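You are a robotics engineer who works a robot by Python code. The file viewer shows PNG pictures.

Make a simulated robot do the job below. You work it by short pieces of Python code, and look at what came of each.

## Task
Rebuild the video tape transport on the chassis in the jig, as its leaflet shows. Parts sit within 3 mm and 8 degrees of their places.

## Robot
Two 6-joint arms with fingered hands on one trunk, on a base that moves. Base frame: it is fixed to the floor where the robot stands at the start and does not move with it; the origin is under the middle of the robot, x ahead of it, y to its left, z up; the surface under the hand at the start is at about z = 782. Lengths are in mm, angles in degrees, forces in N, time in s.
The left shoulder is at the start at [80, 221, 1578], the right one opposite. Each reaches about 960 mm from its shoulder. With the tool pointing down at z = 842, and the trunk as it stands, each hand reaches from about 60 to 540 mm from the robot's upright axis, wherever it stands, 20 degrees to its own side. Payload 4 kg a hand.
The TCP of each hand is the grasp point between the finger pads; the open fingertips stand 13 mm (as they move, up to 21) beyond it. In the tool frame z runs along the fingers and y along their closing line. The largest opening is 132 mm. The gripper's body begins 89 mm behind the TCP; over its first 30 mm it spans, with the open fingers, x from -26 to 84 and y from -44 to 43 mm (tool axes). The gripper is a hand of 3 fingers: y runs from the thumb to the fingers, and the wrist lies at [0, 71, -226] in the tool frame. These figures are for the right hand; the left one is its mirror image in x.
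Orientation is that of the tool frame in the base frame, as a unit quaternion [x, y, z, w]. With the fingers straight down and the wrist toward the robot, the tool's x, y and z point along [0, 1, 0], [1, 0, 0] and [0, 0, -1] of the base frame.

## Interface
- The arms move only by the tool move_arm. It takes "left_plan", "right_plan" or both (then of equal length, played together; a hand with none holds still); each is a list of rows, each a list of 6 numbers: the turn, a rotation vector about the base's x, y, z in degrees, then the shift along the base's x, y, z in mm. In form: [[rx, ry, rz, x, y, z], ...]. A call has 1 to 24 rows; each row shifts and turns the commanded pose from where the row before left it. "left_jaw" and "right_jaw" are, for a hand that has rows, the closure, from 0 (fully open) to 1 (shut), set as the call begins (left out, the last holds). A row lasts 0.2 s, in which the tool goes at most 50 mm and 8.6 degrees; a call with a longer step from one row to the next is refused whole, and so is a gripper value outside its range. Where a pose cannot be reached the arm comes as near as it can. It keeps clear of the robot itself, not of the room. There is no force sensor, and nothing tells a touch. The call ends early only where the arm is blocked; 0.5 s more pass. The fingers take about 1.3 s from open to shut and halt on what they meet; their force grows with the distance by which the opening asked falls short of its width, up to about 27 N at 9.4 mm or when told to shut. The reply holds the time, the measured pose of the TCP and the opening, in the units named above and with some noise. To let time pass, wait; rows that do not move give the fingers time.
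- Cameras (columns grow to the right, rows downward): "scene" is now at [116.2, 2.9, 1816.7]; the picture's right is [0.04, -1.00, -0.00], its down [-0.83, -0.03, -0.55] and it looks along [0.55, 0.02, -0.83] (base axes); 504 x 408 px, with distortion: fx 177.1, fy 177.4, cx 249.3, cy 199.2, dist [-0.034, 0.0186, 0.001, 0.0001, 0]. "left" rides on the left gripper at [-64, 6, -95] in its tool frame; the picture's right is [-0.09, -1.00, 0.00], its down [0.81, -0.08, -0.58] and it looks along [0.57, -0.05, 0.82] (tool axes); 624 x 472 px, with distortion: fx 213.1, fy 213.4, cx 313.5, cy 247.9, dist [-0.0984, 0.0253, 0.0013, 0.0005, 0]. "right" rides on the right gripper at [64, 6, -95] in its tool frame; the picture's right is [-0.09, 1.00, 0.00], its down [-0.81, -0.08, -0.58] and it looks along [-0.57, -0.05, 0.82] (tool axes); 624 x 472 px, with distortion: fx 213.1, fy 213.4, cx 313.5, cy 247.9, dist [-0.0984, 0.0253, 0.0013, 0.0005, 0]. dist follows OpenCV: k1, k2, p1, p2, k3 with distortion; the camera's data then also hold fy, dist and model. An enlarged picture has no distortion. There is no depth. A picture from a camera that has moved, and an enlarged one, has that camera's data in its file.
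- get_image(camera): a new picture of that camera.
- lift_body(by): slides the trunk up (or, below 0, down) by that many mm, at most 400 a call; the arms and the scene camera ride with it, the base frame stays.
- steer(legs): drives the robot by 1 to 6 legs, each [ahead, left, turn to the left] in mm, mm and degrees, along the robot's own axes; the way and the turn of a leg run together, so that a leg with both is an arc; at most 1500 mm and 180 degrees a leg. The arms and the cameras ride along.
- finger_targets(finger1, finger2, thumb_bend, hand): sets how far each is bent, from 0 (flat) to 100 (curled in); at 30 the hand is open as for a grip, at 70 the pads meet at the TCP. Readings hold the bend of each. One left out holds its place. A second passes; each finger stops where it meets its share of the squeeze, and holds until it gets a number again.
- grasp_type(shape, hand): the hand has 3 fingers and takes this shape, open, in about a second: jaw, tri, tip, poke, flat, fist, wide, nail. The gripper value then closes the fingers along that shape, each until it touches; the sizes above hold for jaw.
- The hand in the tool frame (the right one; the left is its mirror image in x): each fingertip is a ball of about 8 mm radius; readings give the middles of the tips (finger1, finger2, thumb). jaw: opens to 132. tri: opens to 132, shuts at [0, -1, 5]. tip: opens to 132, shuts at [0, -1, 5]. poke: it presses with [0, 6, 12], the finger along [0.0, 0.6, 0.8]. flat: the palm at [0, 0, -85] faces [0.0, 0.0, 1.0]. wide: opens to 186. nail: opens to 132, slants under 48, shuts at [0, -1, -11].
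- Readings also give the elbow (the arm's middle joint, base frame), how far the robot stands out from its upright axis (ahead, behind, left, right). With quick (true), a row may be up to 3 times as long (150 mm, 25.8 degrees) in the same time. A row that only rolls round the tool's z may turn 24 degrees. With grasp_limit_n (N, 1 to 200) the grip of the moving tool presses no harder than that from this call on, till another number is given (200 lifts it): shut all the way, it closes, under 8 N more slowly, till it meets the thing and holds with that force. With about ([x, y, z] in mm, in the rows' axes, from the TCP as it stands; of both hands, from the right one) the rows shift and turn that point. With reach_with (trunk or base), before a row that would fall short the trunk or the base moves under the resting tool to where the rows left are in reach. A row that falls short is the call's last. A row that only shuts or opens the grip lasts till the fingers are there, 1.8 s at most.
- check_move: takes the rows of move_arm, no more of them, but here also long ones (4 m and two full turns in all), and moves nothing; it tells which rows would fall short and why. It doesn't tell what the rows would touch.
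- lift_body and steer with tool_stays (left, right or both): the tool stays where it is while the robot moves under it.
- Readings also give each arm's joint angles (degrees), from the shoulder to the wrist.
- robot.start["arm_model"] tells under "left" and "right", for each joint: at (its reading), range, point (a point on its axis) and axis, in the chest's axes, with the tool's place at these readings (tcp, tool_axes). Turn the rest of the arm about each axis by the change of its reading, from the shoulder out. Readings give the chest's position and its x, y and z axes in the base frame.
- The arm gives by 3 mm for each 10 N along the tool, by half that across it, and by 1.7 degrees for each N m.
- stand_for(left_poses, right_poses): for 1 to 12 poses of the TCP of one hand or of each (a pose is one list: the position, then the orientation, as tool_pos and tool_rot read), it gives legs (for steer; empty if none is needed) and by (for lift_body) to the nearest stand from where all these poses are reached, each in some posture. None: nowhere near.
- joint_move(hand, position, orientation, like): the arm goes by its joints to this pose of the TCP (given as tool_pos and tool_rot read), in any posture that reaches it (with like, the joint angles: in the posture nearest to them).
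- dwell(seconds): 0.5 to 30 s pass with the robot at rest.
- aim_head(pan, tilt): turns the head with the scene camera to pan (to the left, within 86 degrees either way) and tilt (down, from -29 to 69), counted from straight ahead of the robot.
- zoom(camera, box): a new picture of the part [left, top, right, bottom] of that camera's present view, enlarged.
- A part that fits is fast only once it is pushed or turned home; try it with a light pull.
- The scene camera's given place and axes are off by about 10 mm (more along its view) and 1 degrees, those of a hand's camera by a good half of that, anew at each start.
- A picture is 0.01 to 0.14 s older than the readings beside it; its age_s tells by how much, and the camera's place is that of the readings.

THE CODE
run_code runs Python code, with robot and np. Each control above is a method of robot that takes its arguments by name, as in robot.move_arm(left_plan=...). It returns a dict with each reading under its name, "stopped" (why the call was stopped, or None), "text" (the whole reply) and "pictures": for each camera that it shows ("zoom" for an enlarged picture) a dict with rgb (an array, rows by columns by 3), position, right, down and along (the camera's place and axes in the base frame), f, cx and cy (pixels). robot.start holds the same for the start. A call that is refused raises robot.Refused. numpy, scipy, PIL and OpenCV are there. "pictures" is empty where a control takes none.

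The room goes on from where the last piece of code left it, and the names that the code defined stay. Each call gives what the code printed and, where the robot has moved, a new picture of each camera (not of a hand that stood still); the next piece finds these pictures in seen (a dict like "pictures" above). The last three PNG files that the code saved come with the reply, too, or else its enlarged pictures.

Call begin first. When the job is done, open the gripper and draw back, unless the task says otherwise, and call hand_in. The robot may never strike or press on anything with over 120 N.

Request:
begin()

```text
The code runs in /workdir/runs/start0.
time_s: 0.0
left_tool_pos: [728.3, 221.2, 1048.0]
left_tool_rot: [0.686, 0.685, 0.174, 0.175]
left_gripper_width: 131.9
left_shape: jaw
left_bend: [30.0, 30.0, 30.0]
left_fingertips: [[-11.6, 74.0, 4.4], [12.0, 73.8, 5.1], [0.1, -75.2, 4.4]]
left_joint angles: [0.0, 36.6, 0.0, 56.7, 0.0, -104.6, 0.0]
left_elbow: [335.5, 221.8, 1299.0]
right_tool_pos: [648.0, -238.4, 1019.4]
right_tool_rot: [0.707, 0.707, -0.001, -0.001]
right_gripper_width: 132.0
right_shape: jaw
right_bend: [30.0, 30.0, 30.0]
right_fingertips: [[11.6, 73.6, 4.9], [-12.3, 74.1, 5.4], [0.3, -75.3, 4.0]]
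right_joint angles: [1.6, 49.9, 0.0, 26.2, -1.1, -116.0, -1.7]
right_elbow: [392.9, -228.9, 1367.9]
trunk travel left (down, up): [-831.0, 9.0]
robot x, y, heading: [1.9, 1.1, -0.2]
stands out: [807.0, 290.0, 292.0, 295.0]
chest position: [6.5, 0.9, 1578.8]
chest axes: [[1.0, 0.0, -0.0038], [0.0, 1.0, 0.0], [0.0038, 0.0, 1.0]]
head pan, tilt: [2.2, 56.1]
at 0 s; pictures: scene, right, left
```

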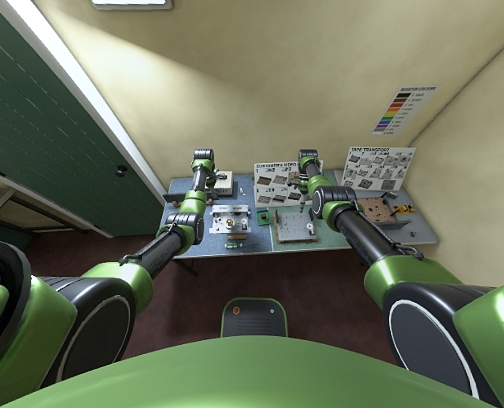

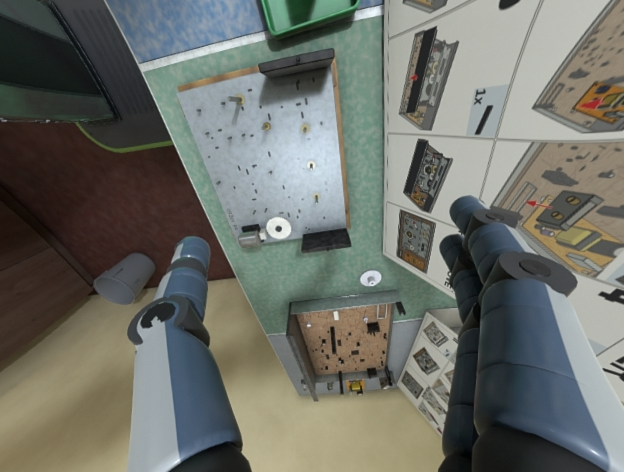

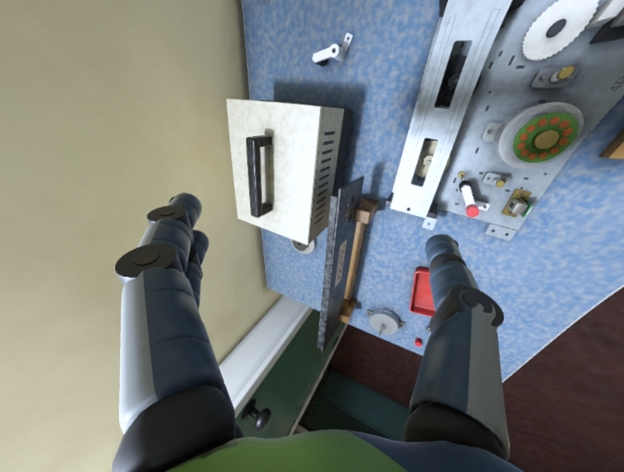

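```python
from PIL import Image
import json
print({k:v for k,v in robot.start.items() if k not in('pictures','text')})
def save(p,name,scale=1):
    im=Image.fromarray(p['rgb'].astype(np.uint8))
    if scale!=1: im=im.resize((int(im.width*scale),int(im.height*scale)),Image.LANCZOS)
    im.save(name)
r=robot.zoom(camera='scene',box=[150,140,300,270]); print(r['text']); save(r['pictures']['zoom'],'a.png')
r=robot.zoom(camera='scene',box=[240,140,360,260]); save(r['pictures']['zoom'],'b.png')
r=robot.zoom(camera='scene',box=[330,135,450,255]); save(r['pictures']['zoom'],'c.png')
print({k:(v if k!='rgb' else v.shape) for k,v in r['pictures']['zoom'].items()})
```

```text
{'stopped': None, 'time_s': 0.0, 'left_tool_pos': [728.3, 221.2, 1048.0], 'left_tool_rot': [0.686, 0.685, 0.174, 0.175], 'left_gripper_width': 131.9, 'left_shape': 'jaw', 'left_bend': [30.0, 30.0, 30.0], 'left_fingertips': [[-11.6, 74.0, 4.4], [12.0, 73.8, 5.1], [0.1, -75.2, 4.4]], 'left_joint angles': [0.0, 36.6, 0.0, 56.7, 0.0, -104.6, 0.0], 'left_elbow': [335.5, 221.8, 1299.0], 'right_tool_pos': [648.0, -238.4, 1019.4], 'right_tool_rot': [0.707, 0.707, -0.001, -0.001], 'right_gripper_width': 132.0, 'right_shape': 'jaw', 'right_bend': [30.0, 30.0, 30.0], 'right_fingertips': [[11.6, 73.6, 4.9], [-12.3, 74.1, 5.4], [0.3, -75.3, 4.0]], 'right_joint angles': [1.6, 49.9, 0.0, 26.2, -1.1, -116.0, -1.7], 'right_elbow': [392.9, -228.9, 1367.9], 'trunk travel left (down, up)': [-831.0, 9.0], 'robot x, y, heading': [1.9, 1.1, -0.2], 'stands out': [807.0, 290.0, 292.0, 295.0], 'chest position': [6.5, 0.9, 1578.8], 'chest axes': [[1.0, 0.0, -0.0038], [0.0, 1.0, 0.0], [0.0038, 0.0, 1.0]], 'head pan, tilt': [2.2, 56.1], 'arm_model': {'left': {'at': [0.0, 36.63, 0.0, 56.74, 0.0, -104.56, -0.01], 'range': [[-107.0, 107.0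], [-66.0, 124.0], [0.0, 0.0], [2.0, 147.0], [-164.0, 164.0], [-115.0, 115.0], [-172.0, 172.0]], 'point': [[73.6, 220.9, 104.0], [74.0, 220.9, 0.4], [141.4, 220.9, -89.6], [329.2, 220.9, -276.9], [440.8, 220.9, -307.9], [672.9, 220.9, -293.4], [659.6, 220.9, -362.1]], 'axis': [[-0.0038, 0.0, 1.0], [-0.0001, -1.0, 0.0], [0.0, 0.0, 0.0], [-0.0001, -1.0, 0.0], [-0.998, 0.0, -0.0625], [0.0, -1.0, 0.0], [0.1905, 0.0, 0.9817]], 'slides': [False, False, False, False, False, False, False], 'tcp': [720.5, 220.9, -525.0], 'tool_axes': [[0.0001, 1.0, 0.0], [0.8745, -0.0001, 0.4851], [0.4851, -0.0001, -0.8745]]}, 'right': {'at': [1.56, 49.94, 0.0, 26.23, -1.11, -116.03, -1.68], 'range': [[-107.0, 107.0], [-66.0, 124.0], [0.0, 0.0], [2.0, 147.0], [-164.0, 164.0], [-115.0, 115.0], [-172.0, 172.0]], 'point': [[73.6, -220.7, 104.0], [74.0, -220.8, 0.4], [160.3, -223.1, -71.6], [386.1, -229.2, -210.6], [483.5, -231.9, -273.3], [709.5, -238.1, -328.0], [664.8, -238.1, -381.9]], 'axis': [[0.0038, 0.0, -1.0], [-0.0272, -0.9996, -0.0001], [0.0, 0.0, 0.0], [-0.0272, -0.9996, -0.0001], [0.9716, -0.0265, -0.2352], [-0.0227, -0.9996, 0.0188], [-0.6381, 0.0, -0.7699]], 'slides': [False, False, False, False, False, False, False], 'tcp': [640.1, -238.1, -554.0], 'tool_axes': [[0.0, 1.0, 0.0], [1.0, 0.0, 0.0061], [0.0061, 0.0, -1.0]]}}}
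3.11 times; it has an f, cx and cy of its own
{'position': array([ 116.2,    2.9, 1816.7]), 'right': array([ 3.750e-02, -9.993e-01, -2.000e-04]), 'down': array([-0.8318, -0.0311, -0.5542]), 'along': array([ 0.5538,  0.021 , -0.8324]), 'f': 594.6, 'cx': -225.5, 'cy': 219.0, 'age_s': 0.035, 'rgb': (408, 504, 3)}
at 0 s; pictures: a.png, b.png, c.png
```

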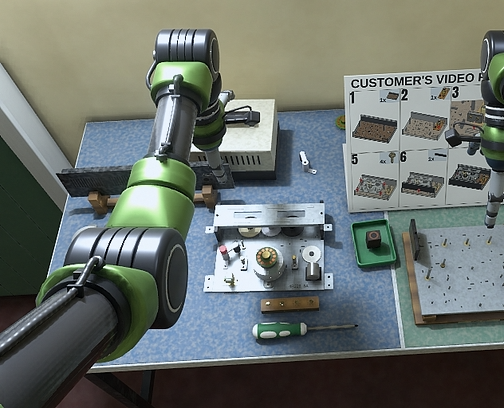

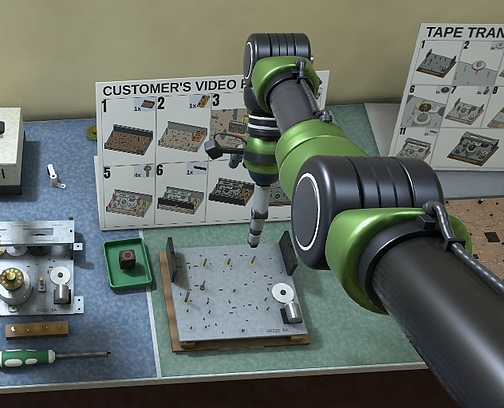

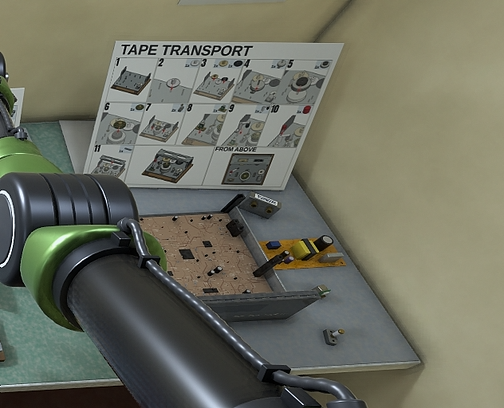

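```python
r=robot.zoom(camera='scene',box=[340,135,424,203]); print(r['text']); save(r['pictures']['zoom'],'a.png',2)
r=robot.zoom(camera='scene',box=[250,155,334,223]); print(r['text']); save(r['pictures']['zoom'],'b.png',2)
r=robot.zoom(camera='scene',box=[190,190,274,258]); print(r['text']); save(r['pictures']['zoom'],'c.png',2)
```

```text
5.86 times; it has an f, cx and cy of its own
5.95 times; it has an f, cx and cy of its own
5.97 times; it has an f, cx and cy of its own
at 0 s; pictures: a.png, b.png, c.png
```

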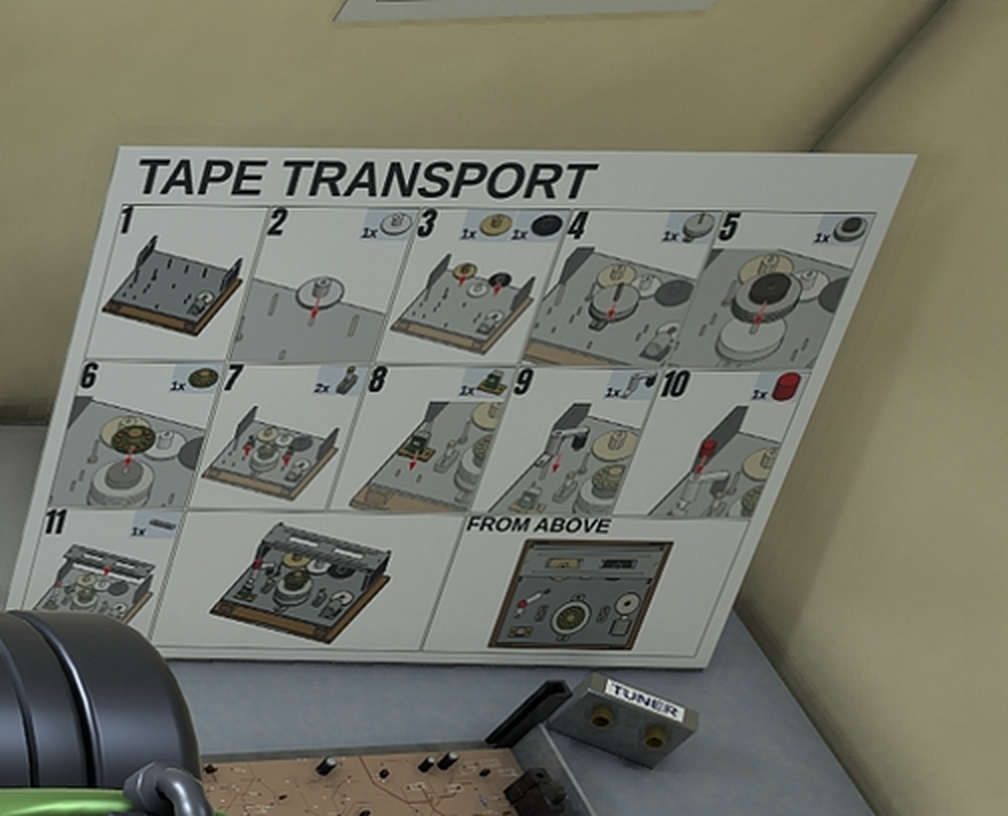

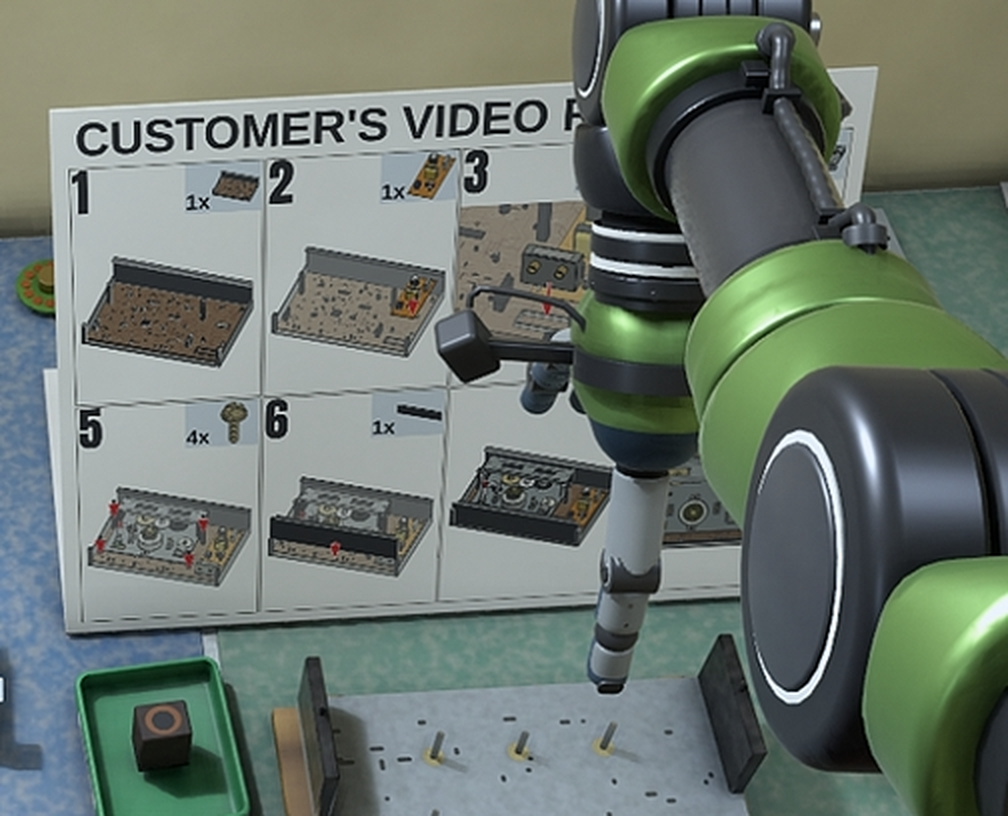

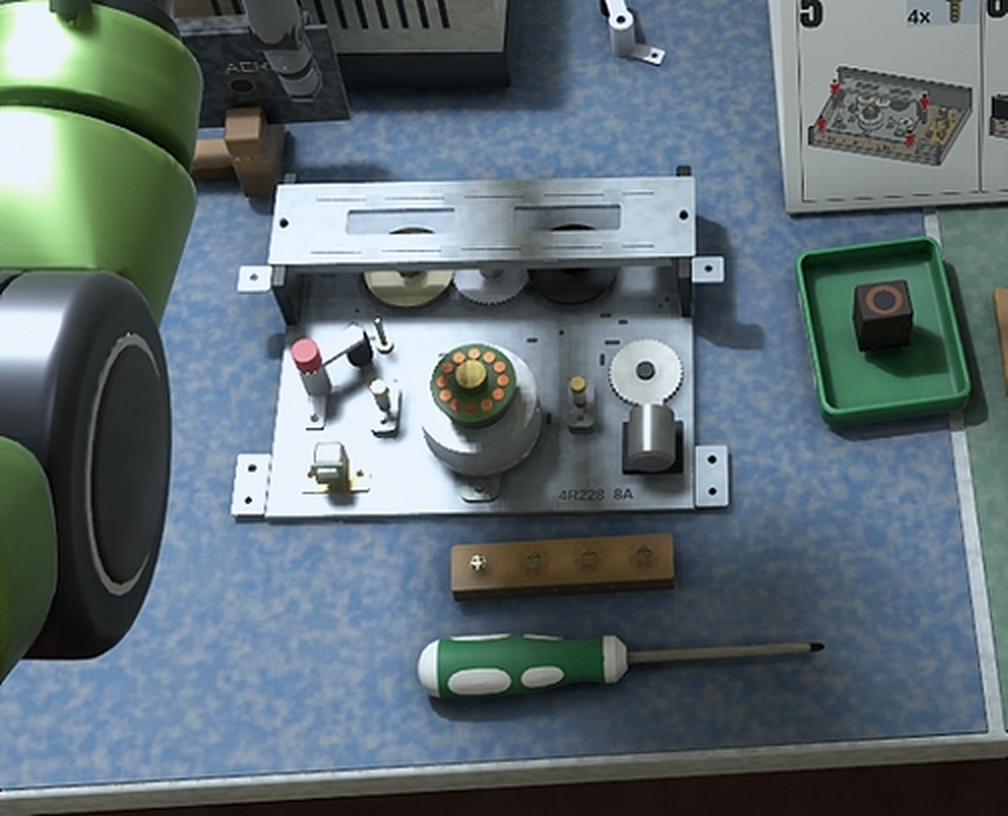

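```python
r=robot.zoom(camera='scene',box=[152,165,236,233]); print(r['text']); save(r['pictures']['zoom'],'a.png',2)
r=robot.zoom(camera='scene',box=[260,195,344,263]); print(r['text']); save(r['pictures']['zoom'],'b.png',2)
r=robot.zoom(camera='scene',box=[360,180,444,248]); print(r['text']); save(r['pictures']['zoom'],'c.png',2)
```

```text
5.94 times; it has an f, cx and cy of its own
5.93 times; it has an f, cx and cy of its own
5.89 times; it has an f, cx and cy of its own
at 0 s; pictures: a.png, b.png, c.png
```

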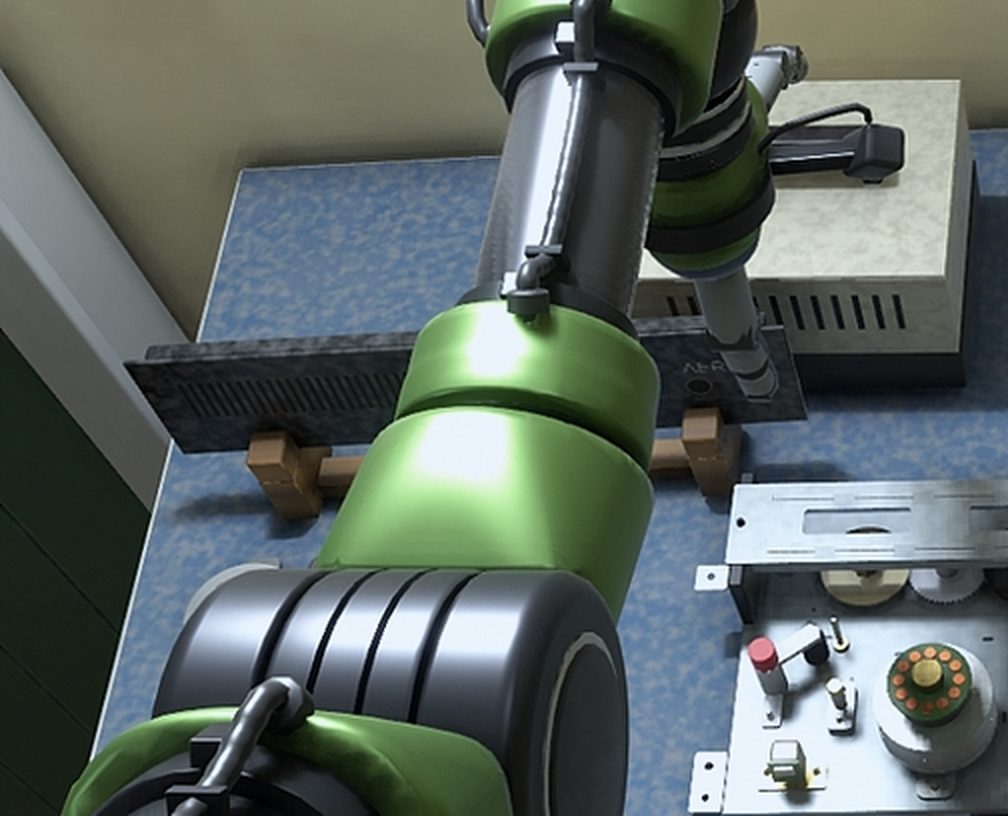

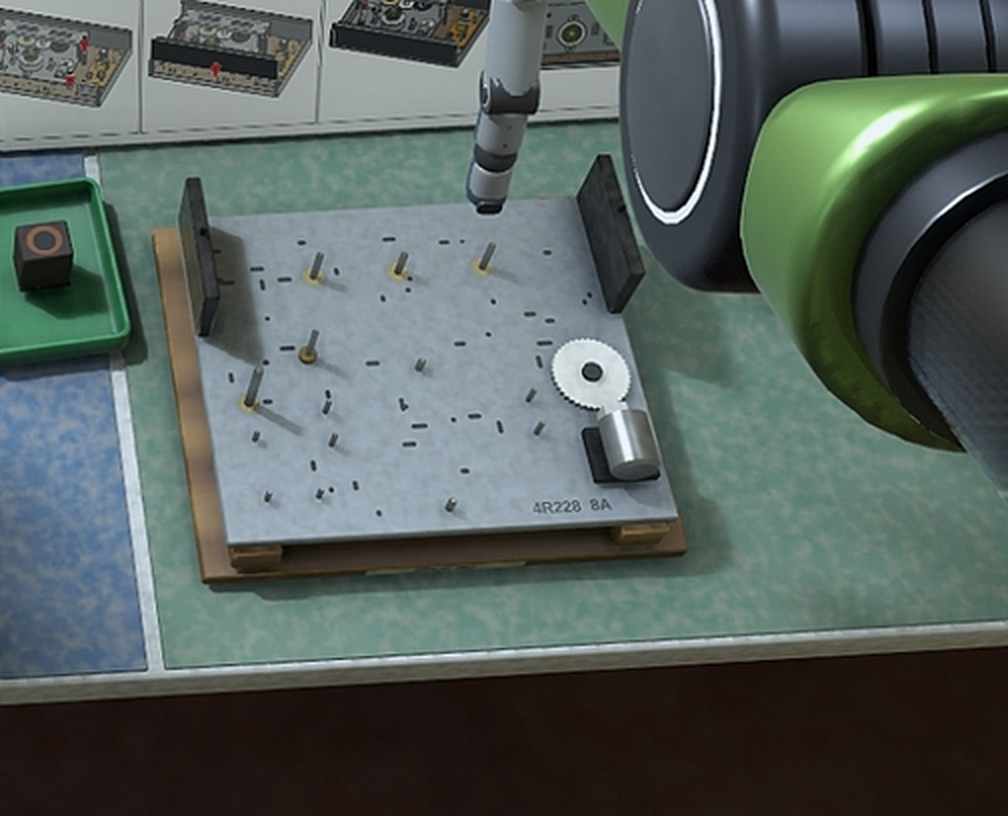

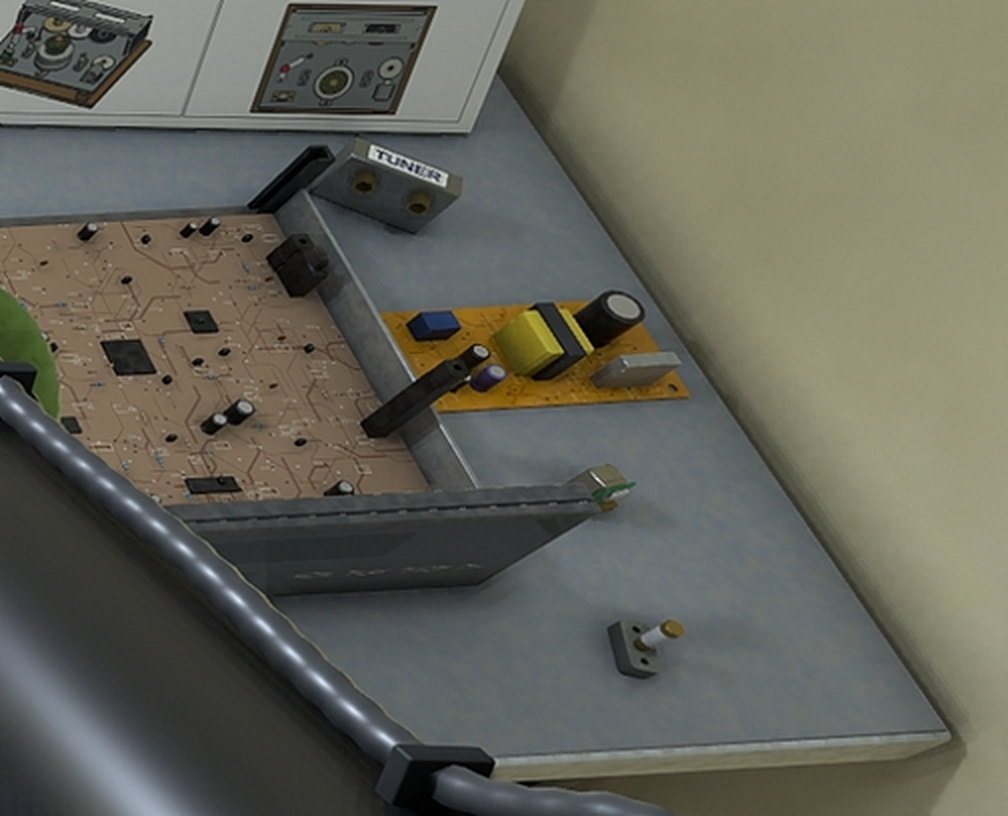

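```python
r=robot.zoom(camera='left',box=[240,0,624,290]); print(r['text']); save(r['pictures']['zoom'],'a.png',1.5)
r=robot.zoom(camera='left',box=[260,190,500,372]); print(r['text']); save(r['pictures']['zoom'],'b.png',1.5)
r=robot.zoom(camera='right',box=[140,30,440,300]); print(r['text']); save(r['pictures']['zoom'],'c.png',1.5)
```

```text
1.47 times; it has an f, cx and cy of its own
2.39 times; it has an f, cx and cy of its own
1.58 times; it has an f, cx and cy of its own
at 0 s; pictures: a.png, b.png, c.png
```

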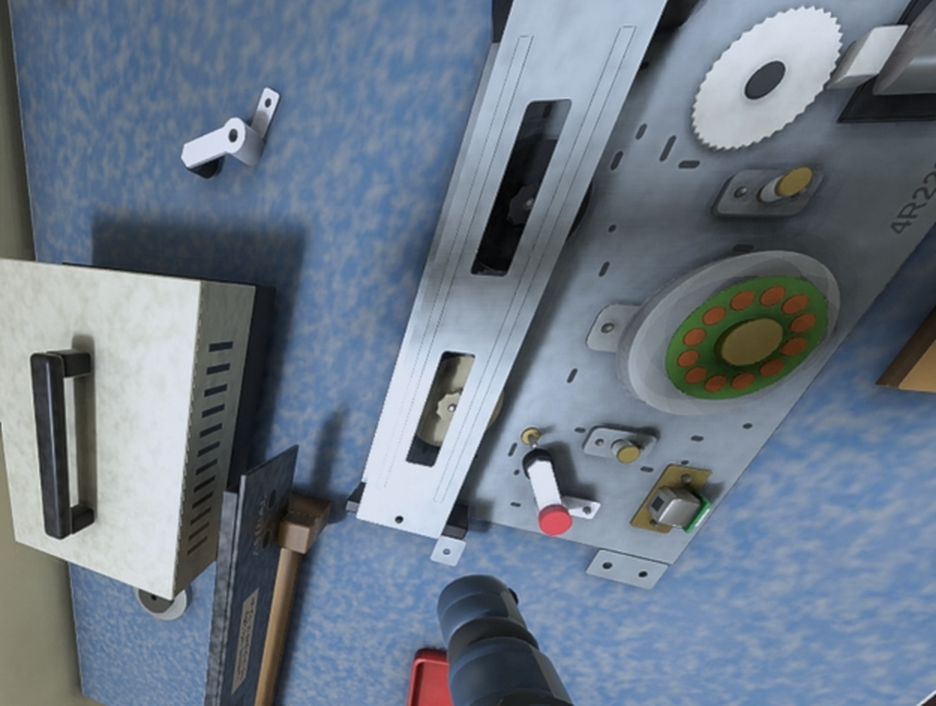

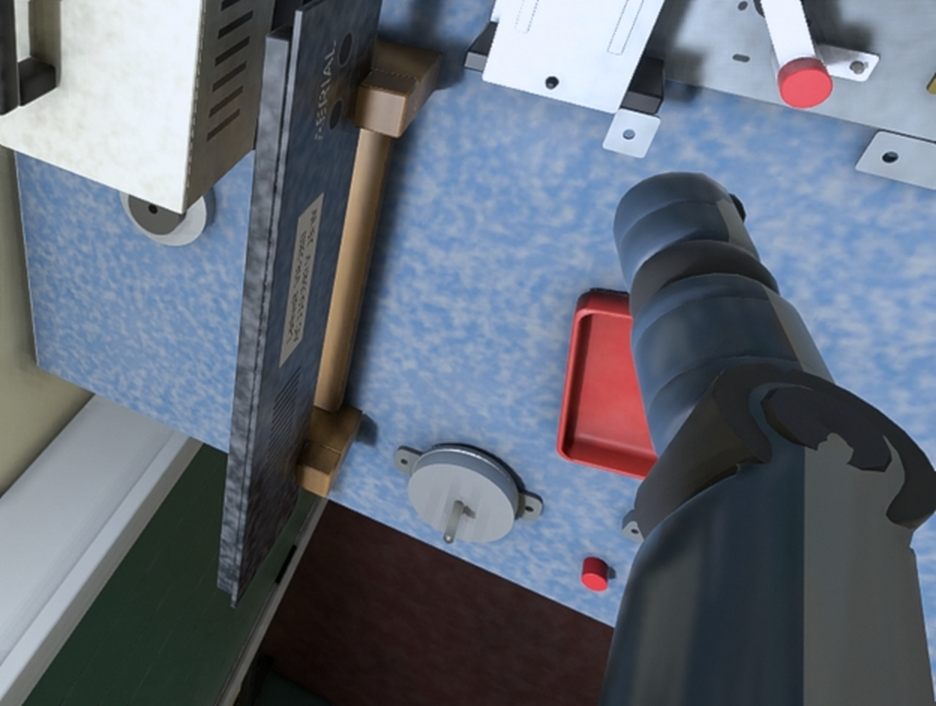

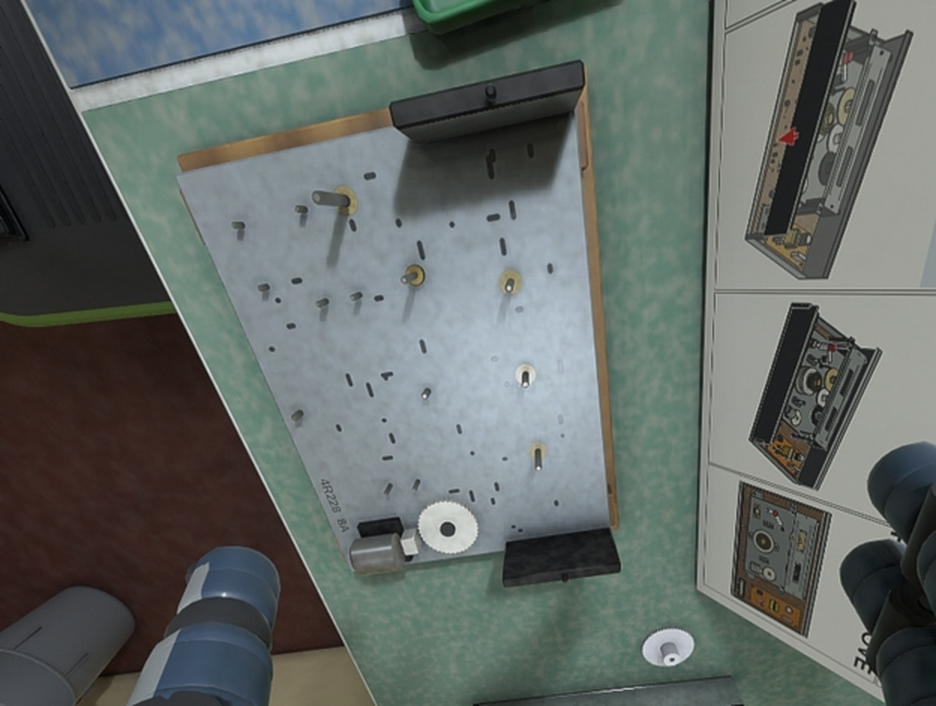

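```python
import cv2, time
from scipy.spatial.transform import Rotation as R, Slerp
np.set_printoptions(precision=2,suppress=True,linewidth=160)
S0=robot.start['pictures']
print({k:{a:(b if a!='rgb' else b.shape) for a,b in v.items()} for k,v in S0.items()})
def ray(p,u,v):
    f=p['f']; fy=p.get('fy',f)
    if 'dist' in p and p['dist'] is not None:
        K=np.array([[f,0,p['cx']],[0,fy,p['cy']],[0,0,1.]])
        x,y=cv2.undistortPointsIter(np.array([[[u,v]]],float),K,np.array(p['dist'],float),None,None,(3,100,1e-9))[0,0]
    else:
        x,y=(u-p['cx'])/f,(v-p['cy'])/fy
    d=x*np.array(p['right'])+y*np.array(p['down'])+np.array(p['along'])
    return np.array(p['position'],float),d/np.linalg.norm(d)
def onz(p,u,v,z):
    o,d=ray(p,u,v); return o+d*(z-o[2])/d[2]
def proj(p,X):
    X=np.atleast_2d(np.array(X,float))-np.array(p['position'])
    c=np.stack([X@np.array(p['right']),X@np.array(p['down']),X@np.array(p['along'])],1)
    f=p['f']; fy=p.get('fy',f)
    if 'dist' in p and p['dist'] is not None:
        K=np.array([[f,0,p['cx']],[0,fy,p['cy']],[0,0,1.]])
        return cv2.projectPoints(c,np.zeros(3),np.zeros(3),K,np.array(p['dist'],float))[0][:,0]
    return np.stack([c[:,0]/c[:,2]*f+p['cx'],c[:,1]/c[:,2]*fy+p['cy']],1)
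def tri(obs):
    A=np.zeros((3,3));b=np.zeros(3);rs=[]
    for p,u,v in obs:
        o,d=ray(p,u,v);M=np.eye(3)-np.outer(d,d);A+=M;b+=M@o;rs.append((o,M))
    X=np.linalg.solve(A,b)
    return X,[round(float(np.linalg.norm(M@(X-o))),2) for o,M in rs]
sc=S0['scene']
for n,(u,v) in dict(TLfar=(172,179),FL=(160,260),FR=(439,243),BR=(402,186),jigFL=(277,243),jigFR=(317,241),jigBL=(273,214),leafL=(256,208),leaf2R=(398,191),guide=(413,234),stator=(253,179),arm=(242,194)).items():
    print(n,onz(sc,u,v,782))
```

```text
{'scene': {'position': array([ 116.2,    2.9, 1816.7]), 'right': array([ 0.04, -1.  , -0.  ]), 'down': array([-0.83, -0.03, -0.55]), 'along': array([ 0.55,  0.02, -0.83]), 'f': 177.1, 'cx': 249.3, 'cy': 199.2, 'fy': 177.4, 'dist': array([-0.03,  0.02,  0.  ,  0.  ,  0.  ]), 'model': 'radial', 'age_s': 0.035, 'rgb': (408, 504, 3)}, 'right': {'position': array([ 655. , -173.3, 1114.9]), 'right': array([ 1.  , -0.09, -0.  ]), 'down': array([-0.07, -0.81,  0.58]), 'along': array([-0.05, -0.57, -0.82]), 'f': 213.1, 'cx': 313.5, 'cy': 247.9, 'fy': 213.4, 'dist': array([-0.1 ,  0.03,  0.  ,  0.  ,  0.  ]), 'model': 'radial', 'age_s': 0.031, 'rgb': (472, 624, 3)}, 'left': {'position': array([ 688. ,  156.6, 1133.9]), 'right': array([-0.87, -0.09, -0.48]), 'down': array([-0.34,  0.82,  0.47]), 'along': array([ 0.35,  0.57, -0.74]), 'f': 213.1, 'cx': 313.5, 'cy': 247.9, 'fy': 213.4, 'dist': array([-0.1 ,  0.03,  0.  ,  0.  ,  0.  ]), 'model': 'radial', 'age_s': 0.031, 'rgb': (472, 624, 3)}}
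TLfar [968.05 626.99 782.  ]
FL [365.99 527.45 782.  ]
FR [  529.3  -1138.86   782.  ]
BR [  967.41 -1111.86   782.  ]
jigFL [ 493.91 -150.07  782.  ]
jigFR [ 514.85 -394.9   782.  ]
jigBL [ 692.5 -133.   782. ]
leafL [734.64 -19.18 782.  ]
leaf2R [  918.9  -1061.27   782.  ]
guide [  581.83 -1010.22   782.  ]
stator [989.66   7.81 782.  ]
arm [847.26  82.91 782.  ]
at 0 s; pictures: none, as the robot has not moved
```

```python
ST=dict(robot.start)
LOG=[]
def upd(r):
    global ST
    for k,v in r.items():
        if k not in('pictures',): ST[k]=v
    if r.get('stopped'): print('STOPPED:',r['stopped'])
    return r
def pose(h):
    return np.array(ST[h+'_tool_pos'],float),R.from_quat(ST[h+'_tool_rot'])
R0=R.from_matrix(np.array([[0,1,0],[1,0,0],[0,0,-1.]]).T)
def Rd(yaw=0,tx=0,ty=0):
    # tool down, turned by yaw about base z; then tilted about base x, y
    return R.from_rotvec(np.radians([tx,ty,0]))*R.from_euler('z',yaw,degrees=True)*R0
def rows_to(p0,r0,p1,r1,step=45,astep=8):
    dp=np.array(p1,float)-p0; dr=(r1*r0.inv()).as_rotvec(degrees=True)
    n=max(1,int(np.ceil(np.linalg.norm(dp)/step)),int(np.ceil(np.linalg.norm(dr)/astep)))
    return [list(map(float,np.r_[dr/n,dp/n]))]*n
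def chk(h,p1,r1=None):
    p0,r0=pose(h)
    if r1 is None: r1=r0
    dp=np.array(p1,float)-p0; dr=(r1*r0.inv()).as_rotvec(degrees=True)
    r=robot.check_move(**{h+'_plan':[list(map(float,np.r_[dr,dp]))]})
    return r['text']
print(chk('left',[330,420,1200],Rd(0)))
print(chk('right',[330,-420,1200],Rd(0)))
print(chk('left',[450,300,1150],Rd(0)))
```

```text
left hand would fall short: row 1 (row 1: joint 5 at its end (1 is at the shoulder); short by 415.0 mm and 25.0 degrees; no clear posture reaches the last pose from here; it does with the base 318.0 mm ahead and -318.0 to the left; with reach_with the robot looks for a place from which the rows are in reach)
left fingertips at the last pose, as now bent (base frame): [[403.0, 408.0, 1196.0], [403.0, 432.0, 1196.0], [254.0, 420.0, 1197.0]]
right hand would fall short: row 1 (row 1: joint 5 at its end (1 is at the shoulder); short by 408.0 mm and 0.0 degrees; no clear posture reaches the last pose from here; it does with the base 318.0 mm ahead and 318.0 to the left; with reach_with the robot looks for a place from which the rows are in reach)
right fingertips at the last pose, as now bent (base frame): [[401.0, -408.0, 1197.0], [401.0, -432.0, 1197.0], [252.0, -420.0, 1198.0]]
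left hand would fall short: row 1 (row 1: joint 5 at its end (1 is at the shoulder); short by 258.0 mm and 24.0 degrees; no clear posture reaches the last pose from here; it does with the base 424.0 mm ahead and -424.0 to the left; with reach_with the robot looks for a place from which the rows are in reach)
left fingertips at the last pose, as now bent (base frame): [[523.0, 288.0, 1146.0], [523.0, 312.0, 1146.0], [374.0, 300.0, 1147.0]]
at 0 s; pictures: scene
```

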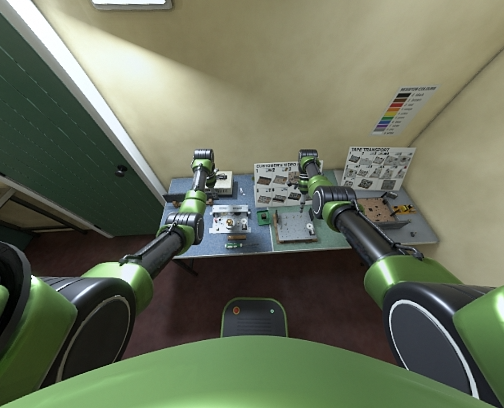

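```python
from scipy.optimize import least_squares
AM=robot.start['arm_model']
def fk_chest(h,q,pts=False):
    m=AM[h]; Rm=np.eye(3); t=np.zeros(3); P=[]
    for i in range(7):
        ax=np.array(m['axis'][i],float); pt=np.array(m['point'][i],float)
        P.append(Rm@pt+t)
        if np.linalg.norm(ax)<0.5: continue
        ax/=np.linalg.norm(ax); a=np.radians(q[i]-m['at'][i])
        K=np.array([[0,-ax[2],ax[1]],[ax[2],0,-ax[0]],[-ax[1],ax[0],0]])
        Ri=np.eye(3)+np.sin(a)*K+(1-np.cos(a))*K@K
        t=t+Rm@(pt-Ri@pt); Rm=Rm@Ri
    p=Rm@np.array(m['tcp'])+t; Rt=Rm@np.array(m['tool_axes']).T
    return (p,Rt,np.array(P)) if pts else (p,Rt)
def chest(dz=0):
    return np.array(ST['chest position'],float)+[0,0,dz],np.array(ST['chest axes'],float).T
def fk(h,q,ch=None):
    c,A=ch or chest(); p,Rt,P=fk_chest(h,q,True); return c+A@p,A@Rt,(A@P.T).T+c
IDX=[0,1,3,4,5,6]
def ik(h,p,r,ch=None,q0=None,n=12):
    c,A=ch or chest(); pc=A.T@(np.array(p,float)-c); Rc=A.T@r.as_matrix()
    rg=np.array(AM[h]['range'])[IDX]; sols=[]
    def res(x):
        q=np.zeros(7);q[IDX]=x; a,b=fk_chest(h,q); return np.r_[a-pc,200*(b-Rc)[:,1:].ravel()]
    rng=np.random.default_rng(0)
    starts=[np.clip(np.array(q0)[IDX],rg[:,0]+.1,rg[:,1]-.1)] if q0 is not None else [rg[:,0]+(rg[:,1]-rg[:,0])*rng.uniform(.15,.85,6) for _ in range(n)]
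    for x0 in starts:
        s=least_squares(res,x0,bounds=(rg[:,0],rg[:,1]),max_nfev=60)
        if s.cost<1 :
            q=np.zeros(7);q[IDX]=s.x
            if not any(np.abs(q-o).max()<3 for o in sols): sols.append(q)
    return sols
def margin(h,q):
    rg=np.array(AM[h]['range'])[IDX]; x=np.array(q)[IDX]; return float(np.minimum(x-rg[:,0],rg[:,1]-x).min())
for h in('left','right'):
    print(fk(h,ST[h+'_joint angles'])[:2],ST[h+'_tool_pos'])
t=time.time()
for dz in (0,-150,-300):
  for yaw in (0,45,90,135,180,-135,-90,-45):
    s=ik('right',[600,-260,830],Rd(yaw),chest(dz),n=6)
    print(dz,yaw,[np.round(q).astype(int).tolist() for q in s])
print(time.time()-t)
```

```text
(array([ 724.39,  221.82, 1050.42]), array([[-0.  ,  0.88,  0.48],
       [ 1.  ,  0.  ,  0.  ],
       [ 0.  ,  0.48, -0.88]])) [728.3, 221.2, 1048.0]
(array([ 644.03, -237.51, 1021.8 ]), array([[ 0.,  1.,  0.],
       [ 1., -0.,  0.],
       [ 0.,  0., -1.]])) [648.0, -238.4, 1019.4]
0 0 []
0 45 []
0 90 []
0 135 [[-1, 24, 0, 38, 135, 41, 76], [-1, 24, 0, 38, -45, -41, -104]]
0 180 [[5, 19, 0, 46, 8, -25, 169]]
0 -135 [[11, 27, 0, 33, -132, 46, -86], [11, 27, 0, 33, 48, -46, 94]]
0 -90 []
0 -45 []
-150 0 []
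-150 45 [[-1, 33, 0, 50, -29, -112, -48], [-1, 33, 0, 50, 151, 112, 132]]
-150 90 [[-3, 23, 0, 67, -40, -92, -87], [-3, 23, 0, 67, 140, 92, 93]]
-150 135 [[-1, 14, 0, 80, 150, 66, 52], [-1, 14, 0, 80, -30, -66, -128]]
-150 180 []
-150 -135 [[11, 15, 0, 78, 34, -71, 119], [11, 15, 0, 78, -146, 71, -61]]
-150 -90 [[12, 25, 0, 64, -141, 96, -100], [12, 25, 0, 64, 39, -96, 80]]
-150 -45 [[9, 34, 0, 48, 24, -114, 40]]
-300 0 []
-300 45 []
-300 90 [[-3, 25, 0, 89, -43, -110, -103], [-3, 25, 0, 89, 137, 110, 77]]
-300 135 [[-1, 17, 0, 100, 152, 87, 40], [-1, 17, 0, 100, -28, -87, -140]]
-300 180 []
-300 -135 [[11, 19, 0, 98, 32, -91, 132], [11, 19, 0, 98, -148, 91, -48]]
-300 -90 [[12, 26, 0, 86, -136, 115, -84], [12, 26, 0, 86, 44, -115, 96]]
-300 -45 []
8.718424558639526
at 0 s; pictures: none, as the robot has not moved
```

```python
for h,p,y in (('right',[420,-560,1020],90),('right',[420,-560,1020],110),('right',[500,-300,1020],135),('left',[420,560,1020],-90),('left',[420,560,1020],-110)):
    s=ik(h,p,Rd(y),n=6); print(h,p,y,[np.round(q).astype(int).tolist() for q in s])
print(chk('right',[420,-560,1050],Rd(110)))
print(chk('left',[420,560,1050],Rd(-110)))
r=robot.zoom(camera='scene',box=[200,270,310,360]); save(r['pictures']['zoom'],'a.png')
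```

```text
right [420, -560, 1020] 90 [[38, 8, 0, 94, 149, 76, 52], [38, 8, 0, 94, -31, -76, -128]]
right [420, -560, 1020] 110 [[41, 6, 0, 97, 160, 67, 31], [41, 6, 0, 97, -20, -67, -149]]
right [500, -300, 1020] 135 [[5, -1, 0, 105, 154, 73, 41], [5, -1, 0, 105, -26, -73, -139]]
left [420, 560, 1020] -90 [[38, 8, 0, 94, 149, 77, 52], [38, 8, 0, 94, -31, -77, -128]]
left [420, 560, 1020] -110 [[41, 6, 0, 97, 160, 67, 31], [41, 6, 0, 97, -20, -67, -149]]
right hand would fall short: row 1 (row 1: joint 5 at its end (1 is at the shoulder); short by 392.0 mm and 109.0 degrees; another posture of the arm reaches the last pose; with reach_with the robot looks for a place from which the rows are in reach)
right fingertips at the last pose, as now bent (base frame): [[380.0, -494.0, 1047.0], [403.0, -486.0, 1047.0], [442.0, -630.0, 1048.0]]
every row is in reach
left fingertips at the last pose, as now bent (base frame): [[382.0, 494.0, 1046.0], [405.0, 486.0, 1046.0], [444.0, 630.0, 1047.0]]
at 0 s; pictures: scene, a.png
```

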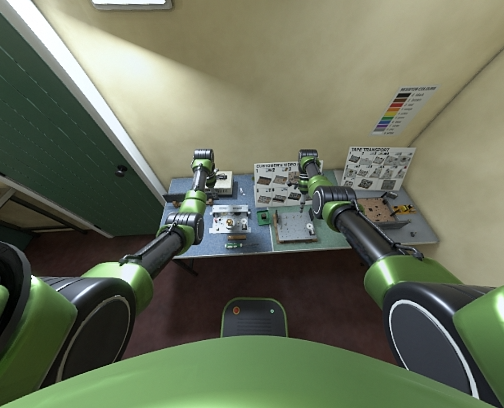

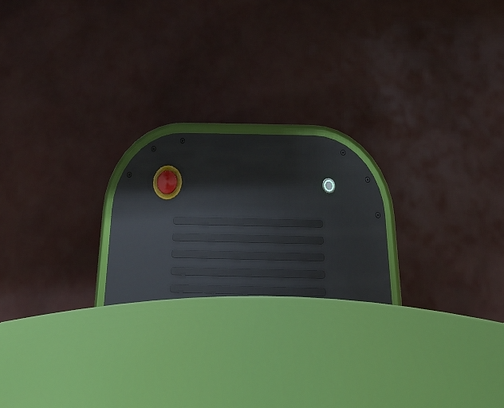

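```python
def plan_rows(h,wps,step=45,astep=8):
    p0,r0=CMD[h]; rows=[]
    for p1,r1 in wps:
        p1=p0 if p1 is None else np.array(p1,float); r1=r0 if r1 is None else r1
        rows+=rows_to(p0,r0,p1,r1,step,astep); p0,r0=p1,r1
    return rows,(p0,r0)
CMD={h:pose(h) for h in('left','right')}
def chkw(h,wps):
    p0,r0=CMD[h]; rows=[]
    for p1,r1 in wps:
        p1=p0 if p1 is None else np.array(p1,float); r1=r0 if r1 is None else r1
        rows.append(list(map(float,np.r_[(r1*r0.inv()).as_rotvec(degrees=True),p1-p0]))); p0,r0=p1,r1
    return robot.check_move(**{h+'_plan':rows})['text']
print(chkw('right',[(None,Rd(0,0,-15)),([640,-238,1060],Rd(100,0,-15)),([420,-560,1050],Rd(110))]))
print(chkw('right',[([630,-238,1019],Rd(90)),([420,-560,1050],Rd(110))]))
```

```text
right hand would fall short: row 1, 2 (row 1: joint 5 at its end (1 is at the shoulder); short by 1.0 mm and 15.0 degrees; another posture of the arm reaches the last pose; with reach_with the robot looks for a place from which the rows are in reach)
right fingertips at the last pose, as now bent (base frame): [[380.0, -494.0, 1047.0], [403.0, -486.0, 1047.0], [442.0, -630.0, 1048.0]]
right hand would fall short: row 1 (row 1: joint 5 at its end (1 is at the shoulder); short by 17.0 mm and 73.0 degrees; another posture of the arm reaches the last pose; with reach_with the robot looks for a place from which the rows are in reach)
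right fingertips at the last pose, as now bent (base frame): [[380.0, -494.0, 1047.0], [403.0, -486.0, 1047.0], [442.0, -630.0, 1048.0]]
at 0 s; pictures: scene
```

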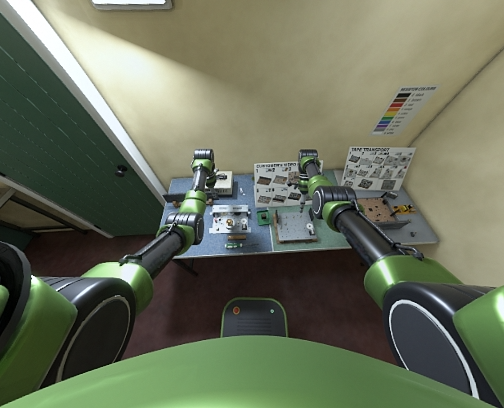

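```python
def jpath(h,qs,n=10):
    q0=np.array(ST[h+'_joint angles']); out=[]
    for q1 in qs:
        q1=np.array(q1,float)
        for s in np.linspace(0,1,n+1)[1:]:
            p,Rt,P=fk(h,q0+(q1-q0)*s); out.append((p,R.from_matrix(Rt)))
        q0=q1
    return out
HANDPTS=np.array([[12,82,13],[-12,82,13],[0,-84,13],[84,6,-95],[-84,6,-95],[0,71,-226]])
jp=jpath('right',[[3,20,0,80,-3,-110,-20],[38,8,0,94,-31,-76,-128]],6)
for p,r in jp:
    Q=p+r.apply(HANDPTS); print(p,'xmax',Q[:,0].max().round(),'zmin',Q[:,2].min().round())
print(chkw('right',jp))
# leaflet top corners
for z in (950,1000,1050): print(onz(sc,254.3,164.2,z),onz(sc,350,147,z))
```

```text
[ 651.55 -236.53 1013.08] xmax 735.0 zmin 993.0
[ 655.44 -235.49 1008.41] xmax 739.0 zmin 981.0
[ 655.65 -234.38 1007.84] xmax 739.0 zmin 973.0
[ 652.2  -233.14 1011.36] xmax 735.0 zmin 970.0
[ 645.12 -231.75 1018.96] xmax 726.0 zmin 972.0
[ 634.48 -230.19 1030.57] xmax 713.0 zmin 978.0
[ 630.2  -280.24 1030.06] xmax 702.0 zmin 974.0
[ 612.74 -332.56 1027.91] xmax 676.0 zmin 974.0
[ 582.55 -386.99 1024.03] xmax 636.0 zmin 977.0
[ 540.33 -443.34 1019.81] xmax 587.0 zmin 983.0
[ 486.99 -500.83 1017.91] xmax 552.0 zmin 993.0
[ 423.95 -557.76 1021.68] xmax 507.0 zmin 1008.0
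right hand would fall short: row 1 (row 1: joint 5 at its end (1 is at the shoulder); short by 2.0 mm and 3.0 degrees; another posture of the arm reaches the last pose; with reach_with the robot looks for a place from which the rows are in reach)
right fingertips at the last pose, as now bent (base frame): [[408.0, -483.0, 1018.0], [432.0, -483.0, 1018.0], [422.0, -632.0, 1020.0]]
[978.62   1.57 950.  ] [1185.52 -704.28  950.  ]
[ 928.87    1.65 1000.  ] [1123.83 -663.48 1000.  ]
[ 879.11    1.72 1050.  ] [1062.14 -622.68 1050.  ]
at 0 s; pictures: scene
```

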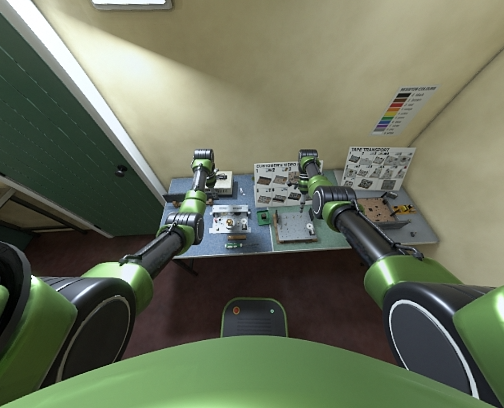

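```python
jp=jpath('right',[[1.6,47,0,30,-1.1,-111,-1.7]],1)+jpath('right',[[3,20,0,80,-3,-108,-20],[38,8,0,94,-31,-76,-128]],6)[1:]
for p,r in jp[:7]:
    Q=p+r.apply(HANDPTS); print(p,'xmax',Q[:,0].max().round(),'zmin',Q[:,2].min().round())
print(chkw('right',jp))
```

```text
[ 658.28 -237.91 1005.38] xmax 741.0 zmin 984.0
[ 658.16 -235.6  1008.07] xmax 742.0 zmin 980.0
[ 659.76 -234.54 1007.68] xmax 743.0 zmin 972.0
[ 657.67 -233.38 1011.62] xmax 740.0 zmin 969.0
[ 651.89 -232.07 1019.86] xmax 732.0 zmin 971.0
[ 642.46 -230.59 1032.32] xmax 719.0 zmin 977.0
[ 636.59 -281.16 1031.78] xmax 708.0 zmin 975.0
every row is in reach
right fingertips at the last pose, as now bent (base frame): [[408.0, -484.0, 1018.0], [432.0, -483.0, 1019.0], [422.0, -632.0, 1020.0]]
at 0 s; pictures: scene
```

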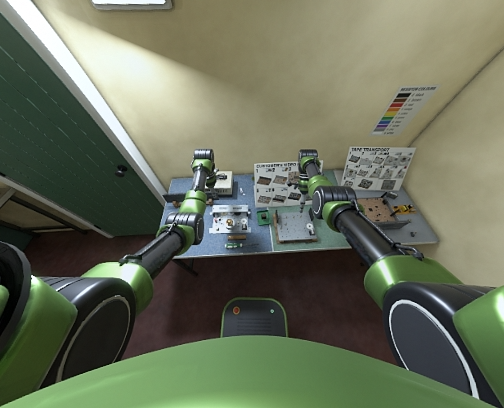

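```python
def go(h,wps,jaw=None,step=45,astep=8,quiet=False,**kw):
    rows,end=plan_rows(h,wps,step,astep)
    r=None
    for i in range(0,len(rows),24):
        a={h+'_plan':rows[i:i+24]}
        if jaw is not None: a[h+'_jaw']=jaw
        r=upd(robot.move_arm(**a,**kw))
        if r.get('stopped'): break
    p,q=pose(h)
    e=p-end[0]; ea=(q*end[1].inv()).as_rotvec(degrees=True)
    if r.get('stopped'):
        CMD[h]=(p,q); print(r['text'])
    else: CMD[h]=end
    if not quiet: print(h,'at',p,'err',e,ea,'w',ST[h+'_gripper_width'],'q',ST[h+'_joint angles'],'t',ST['time_s'])
    return r
r=go('right',jp); print(r['text'])
r=go('left',[([420,560,1050],Rd(-110))])
```

```text
right at [ 420.1 -556.5 1024.1] err [-3.85  1.26  2.42] [ 0.25 -0.08  0.05] w 132.0 q [38.4, 7.2, 0.0, 95.9, -30.4, -76.7, -128.8] t 4.8
time_s: 4.8
left_tool_pos: [728.1, 220.6, 1048.5]
left_tool_rot: [0.685, 0.686, 0.174, 0.173]
left_gripper_width: 131.9
left_shape: jaw
left_bend: [30.0, 30.0, 30.0]
left_fingertips: [[-11.6, 74.0, 4.4], [12.0, 73.8, 5.1], [0.1, -75.2, 4.4]]
left_joint angles: [0.0, 36.9, 0.0, 56.2, 0.0, -104.4, 0.0]
left_elbow: [335.3, 221.5, 1302.6]
right_tool_pos: [420.1, -556.5, 1024.1]
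right_tool_rot: [-0.007, 1.0, 0.0, 0.005]
right_gripper_width: 132.0
right_shape: jaw
right_bend: [30.0, 30.0, 30.0]
right_fingertips: [[11.6, 73.6, 4.9], [-12.3, 74.1, 5.4], [0.3, -75.3, 4.0]]
right_joint angles: [38.4, 7.2, 0.0, 95.9, -30.4, -76.7, -128.8]
right_elbow: [145.3, -274.4, 1208.9]
right joints allow a turn about the tool's z of: [60.0, -30.0]
trunk travel left (down, up): [-831.0, 9.0]
robot x, y, heading: [1.9, 1.1, -0.2]
stands out: [807.0, 290.0, 291.0, 643.0]
chest position: [4.0, -1.5, 1578.0]
chest axes: [[1.0, 0.0, -0.0027], [0.0, 1.0, 0.0007], [0.0027, -0.0007, 1.0]]
head pan, tilt: [2.2, 56.1]
left at [ 418.3  559.3 1050.6] err [-1.7 -0.7  0.6] [ 0.21 -0.15  0.08] w 131.9 q [41.0, 5.8, 0.0, 102.0, -19.1, -72.2, -150.9] t 9.0
at 9 s; pictures: scene, right, left
```

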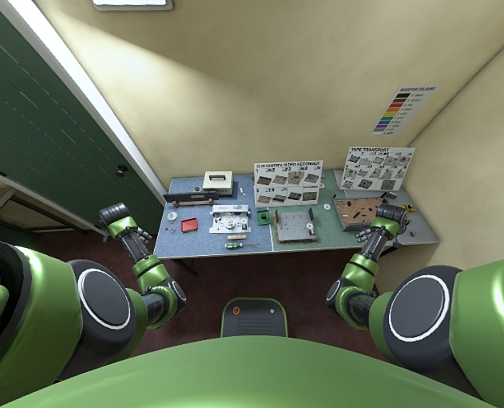

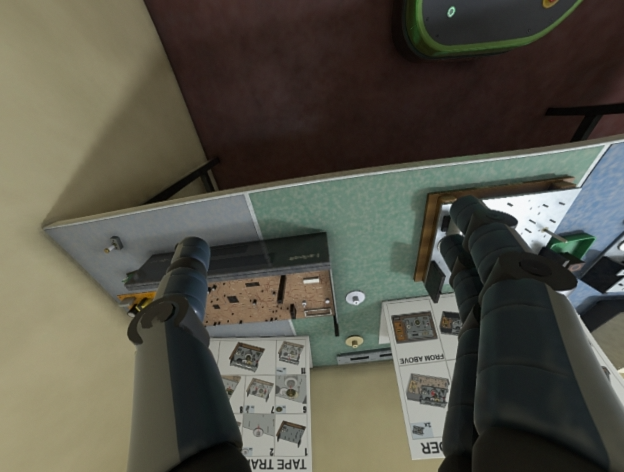

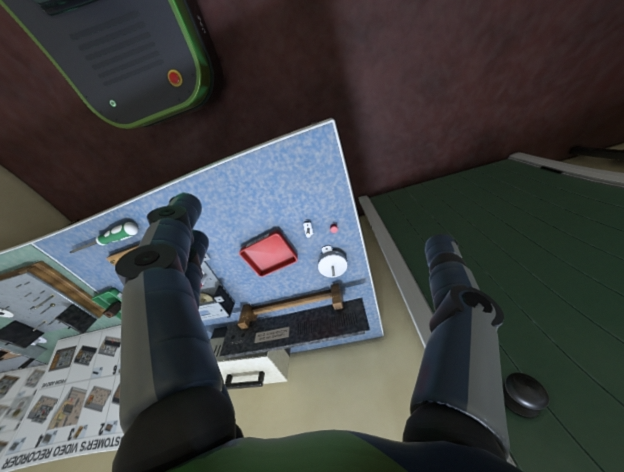

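```python
def Z(cam,box,name=None,scale=1.0):
    r=robot.zoom(camera=cam,box=[float(b) for b in box]); p=r['pictures']['zoom']
    if name: save(p,name,scale)
    return p
za=Z('scene',[152,168,236,236],'a.png',2)
zb=Z('scene',[290,160,374,228],'b.png',2)
zc=Z('right',[270,270,430,390],'c.png',1.5)
```

```text
at 9 s; pictures: a.png, b.png, c.png
```

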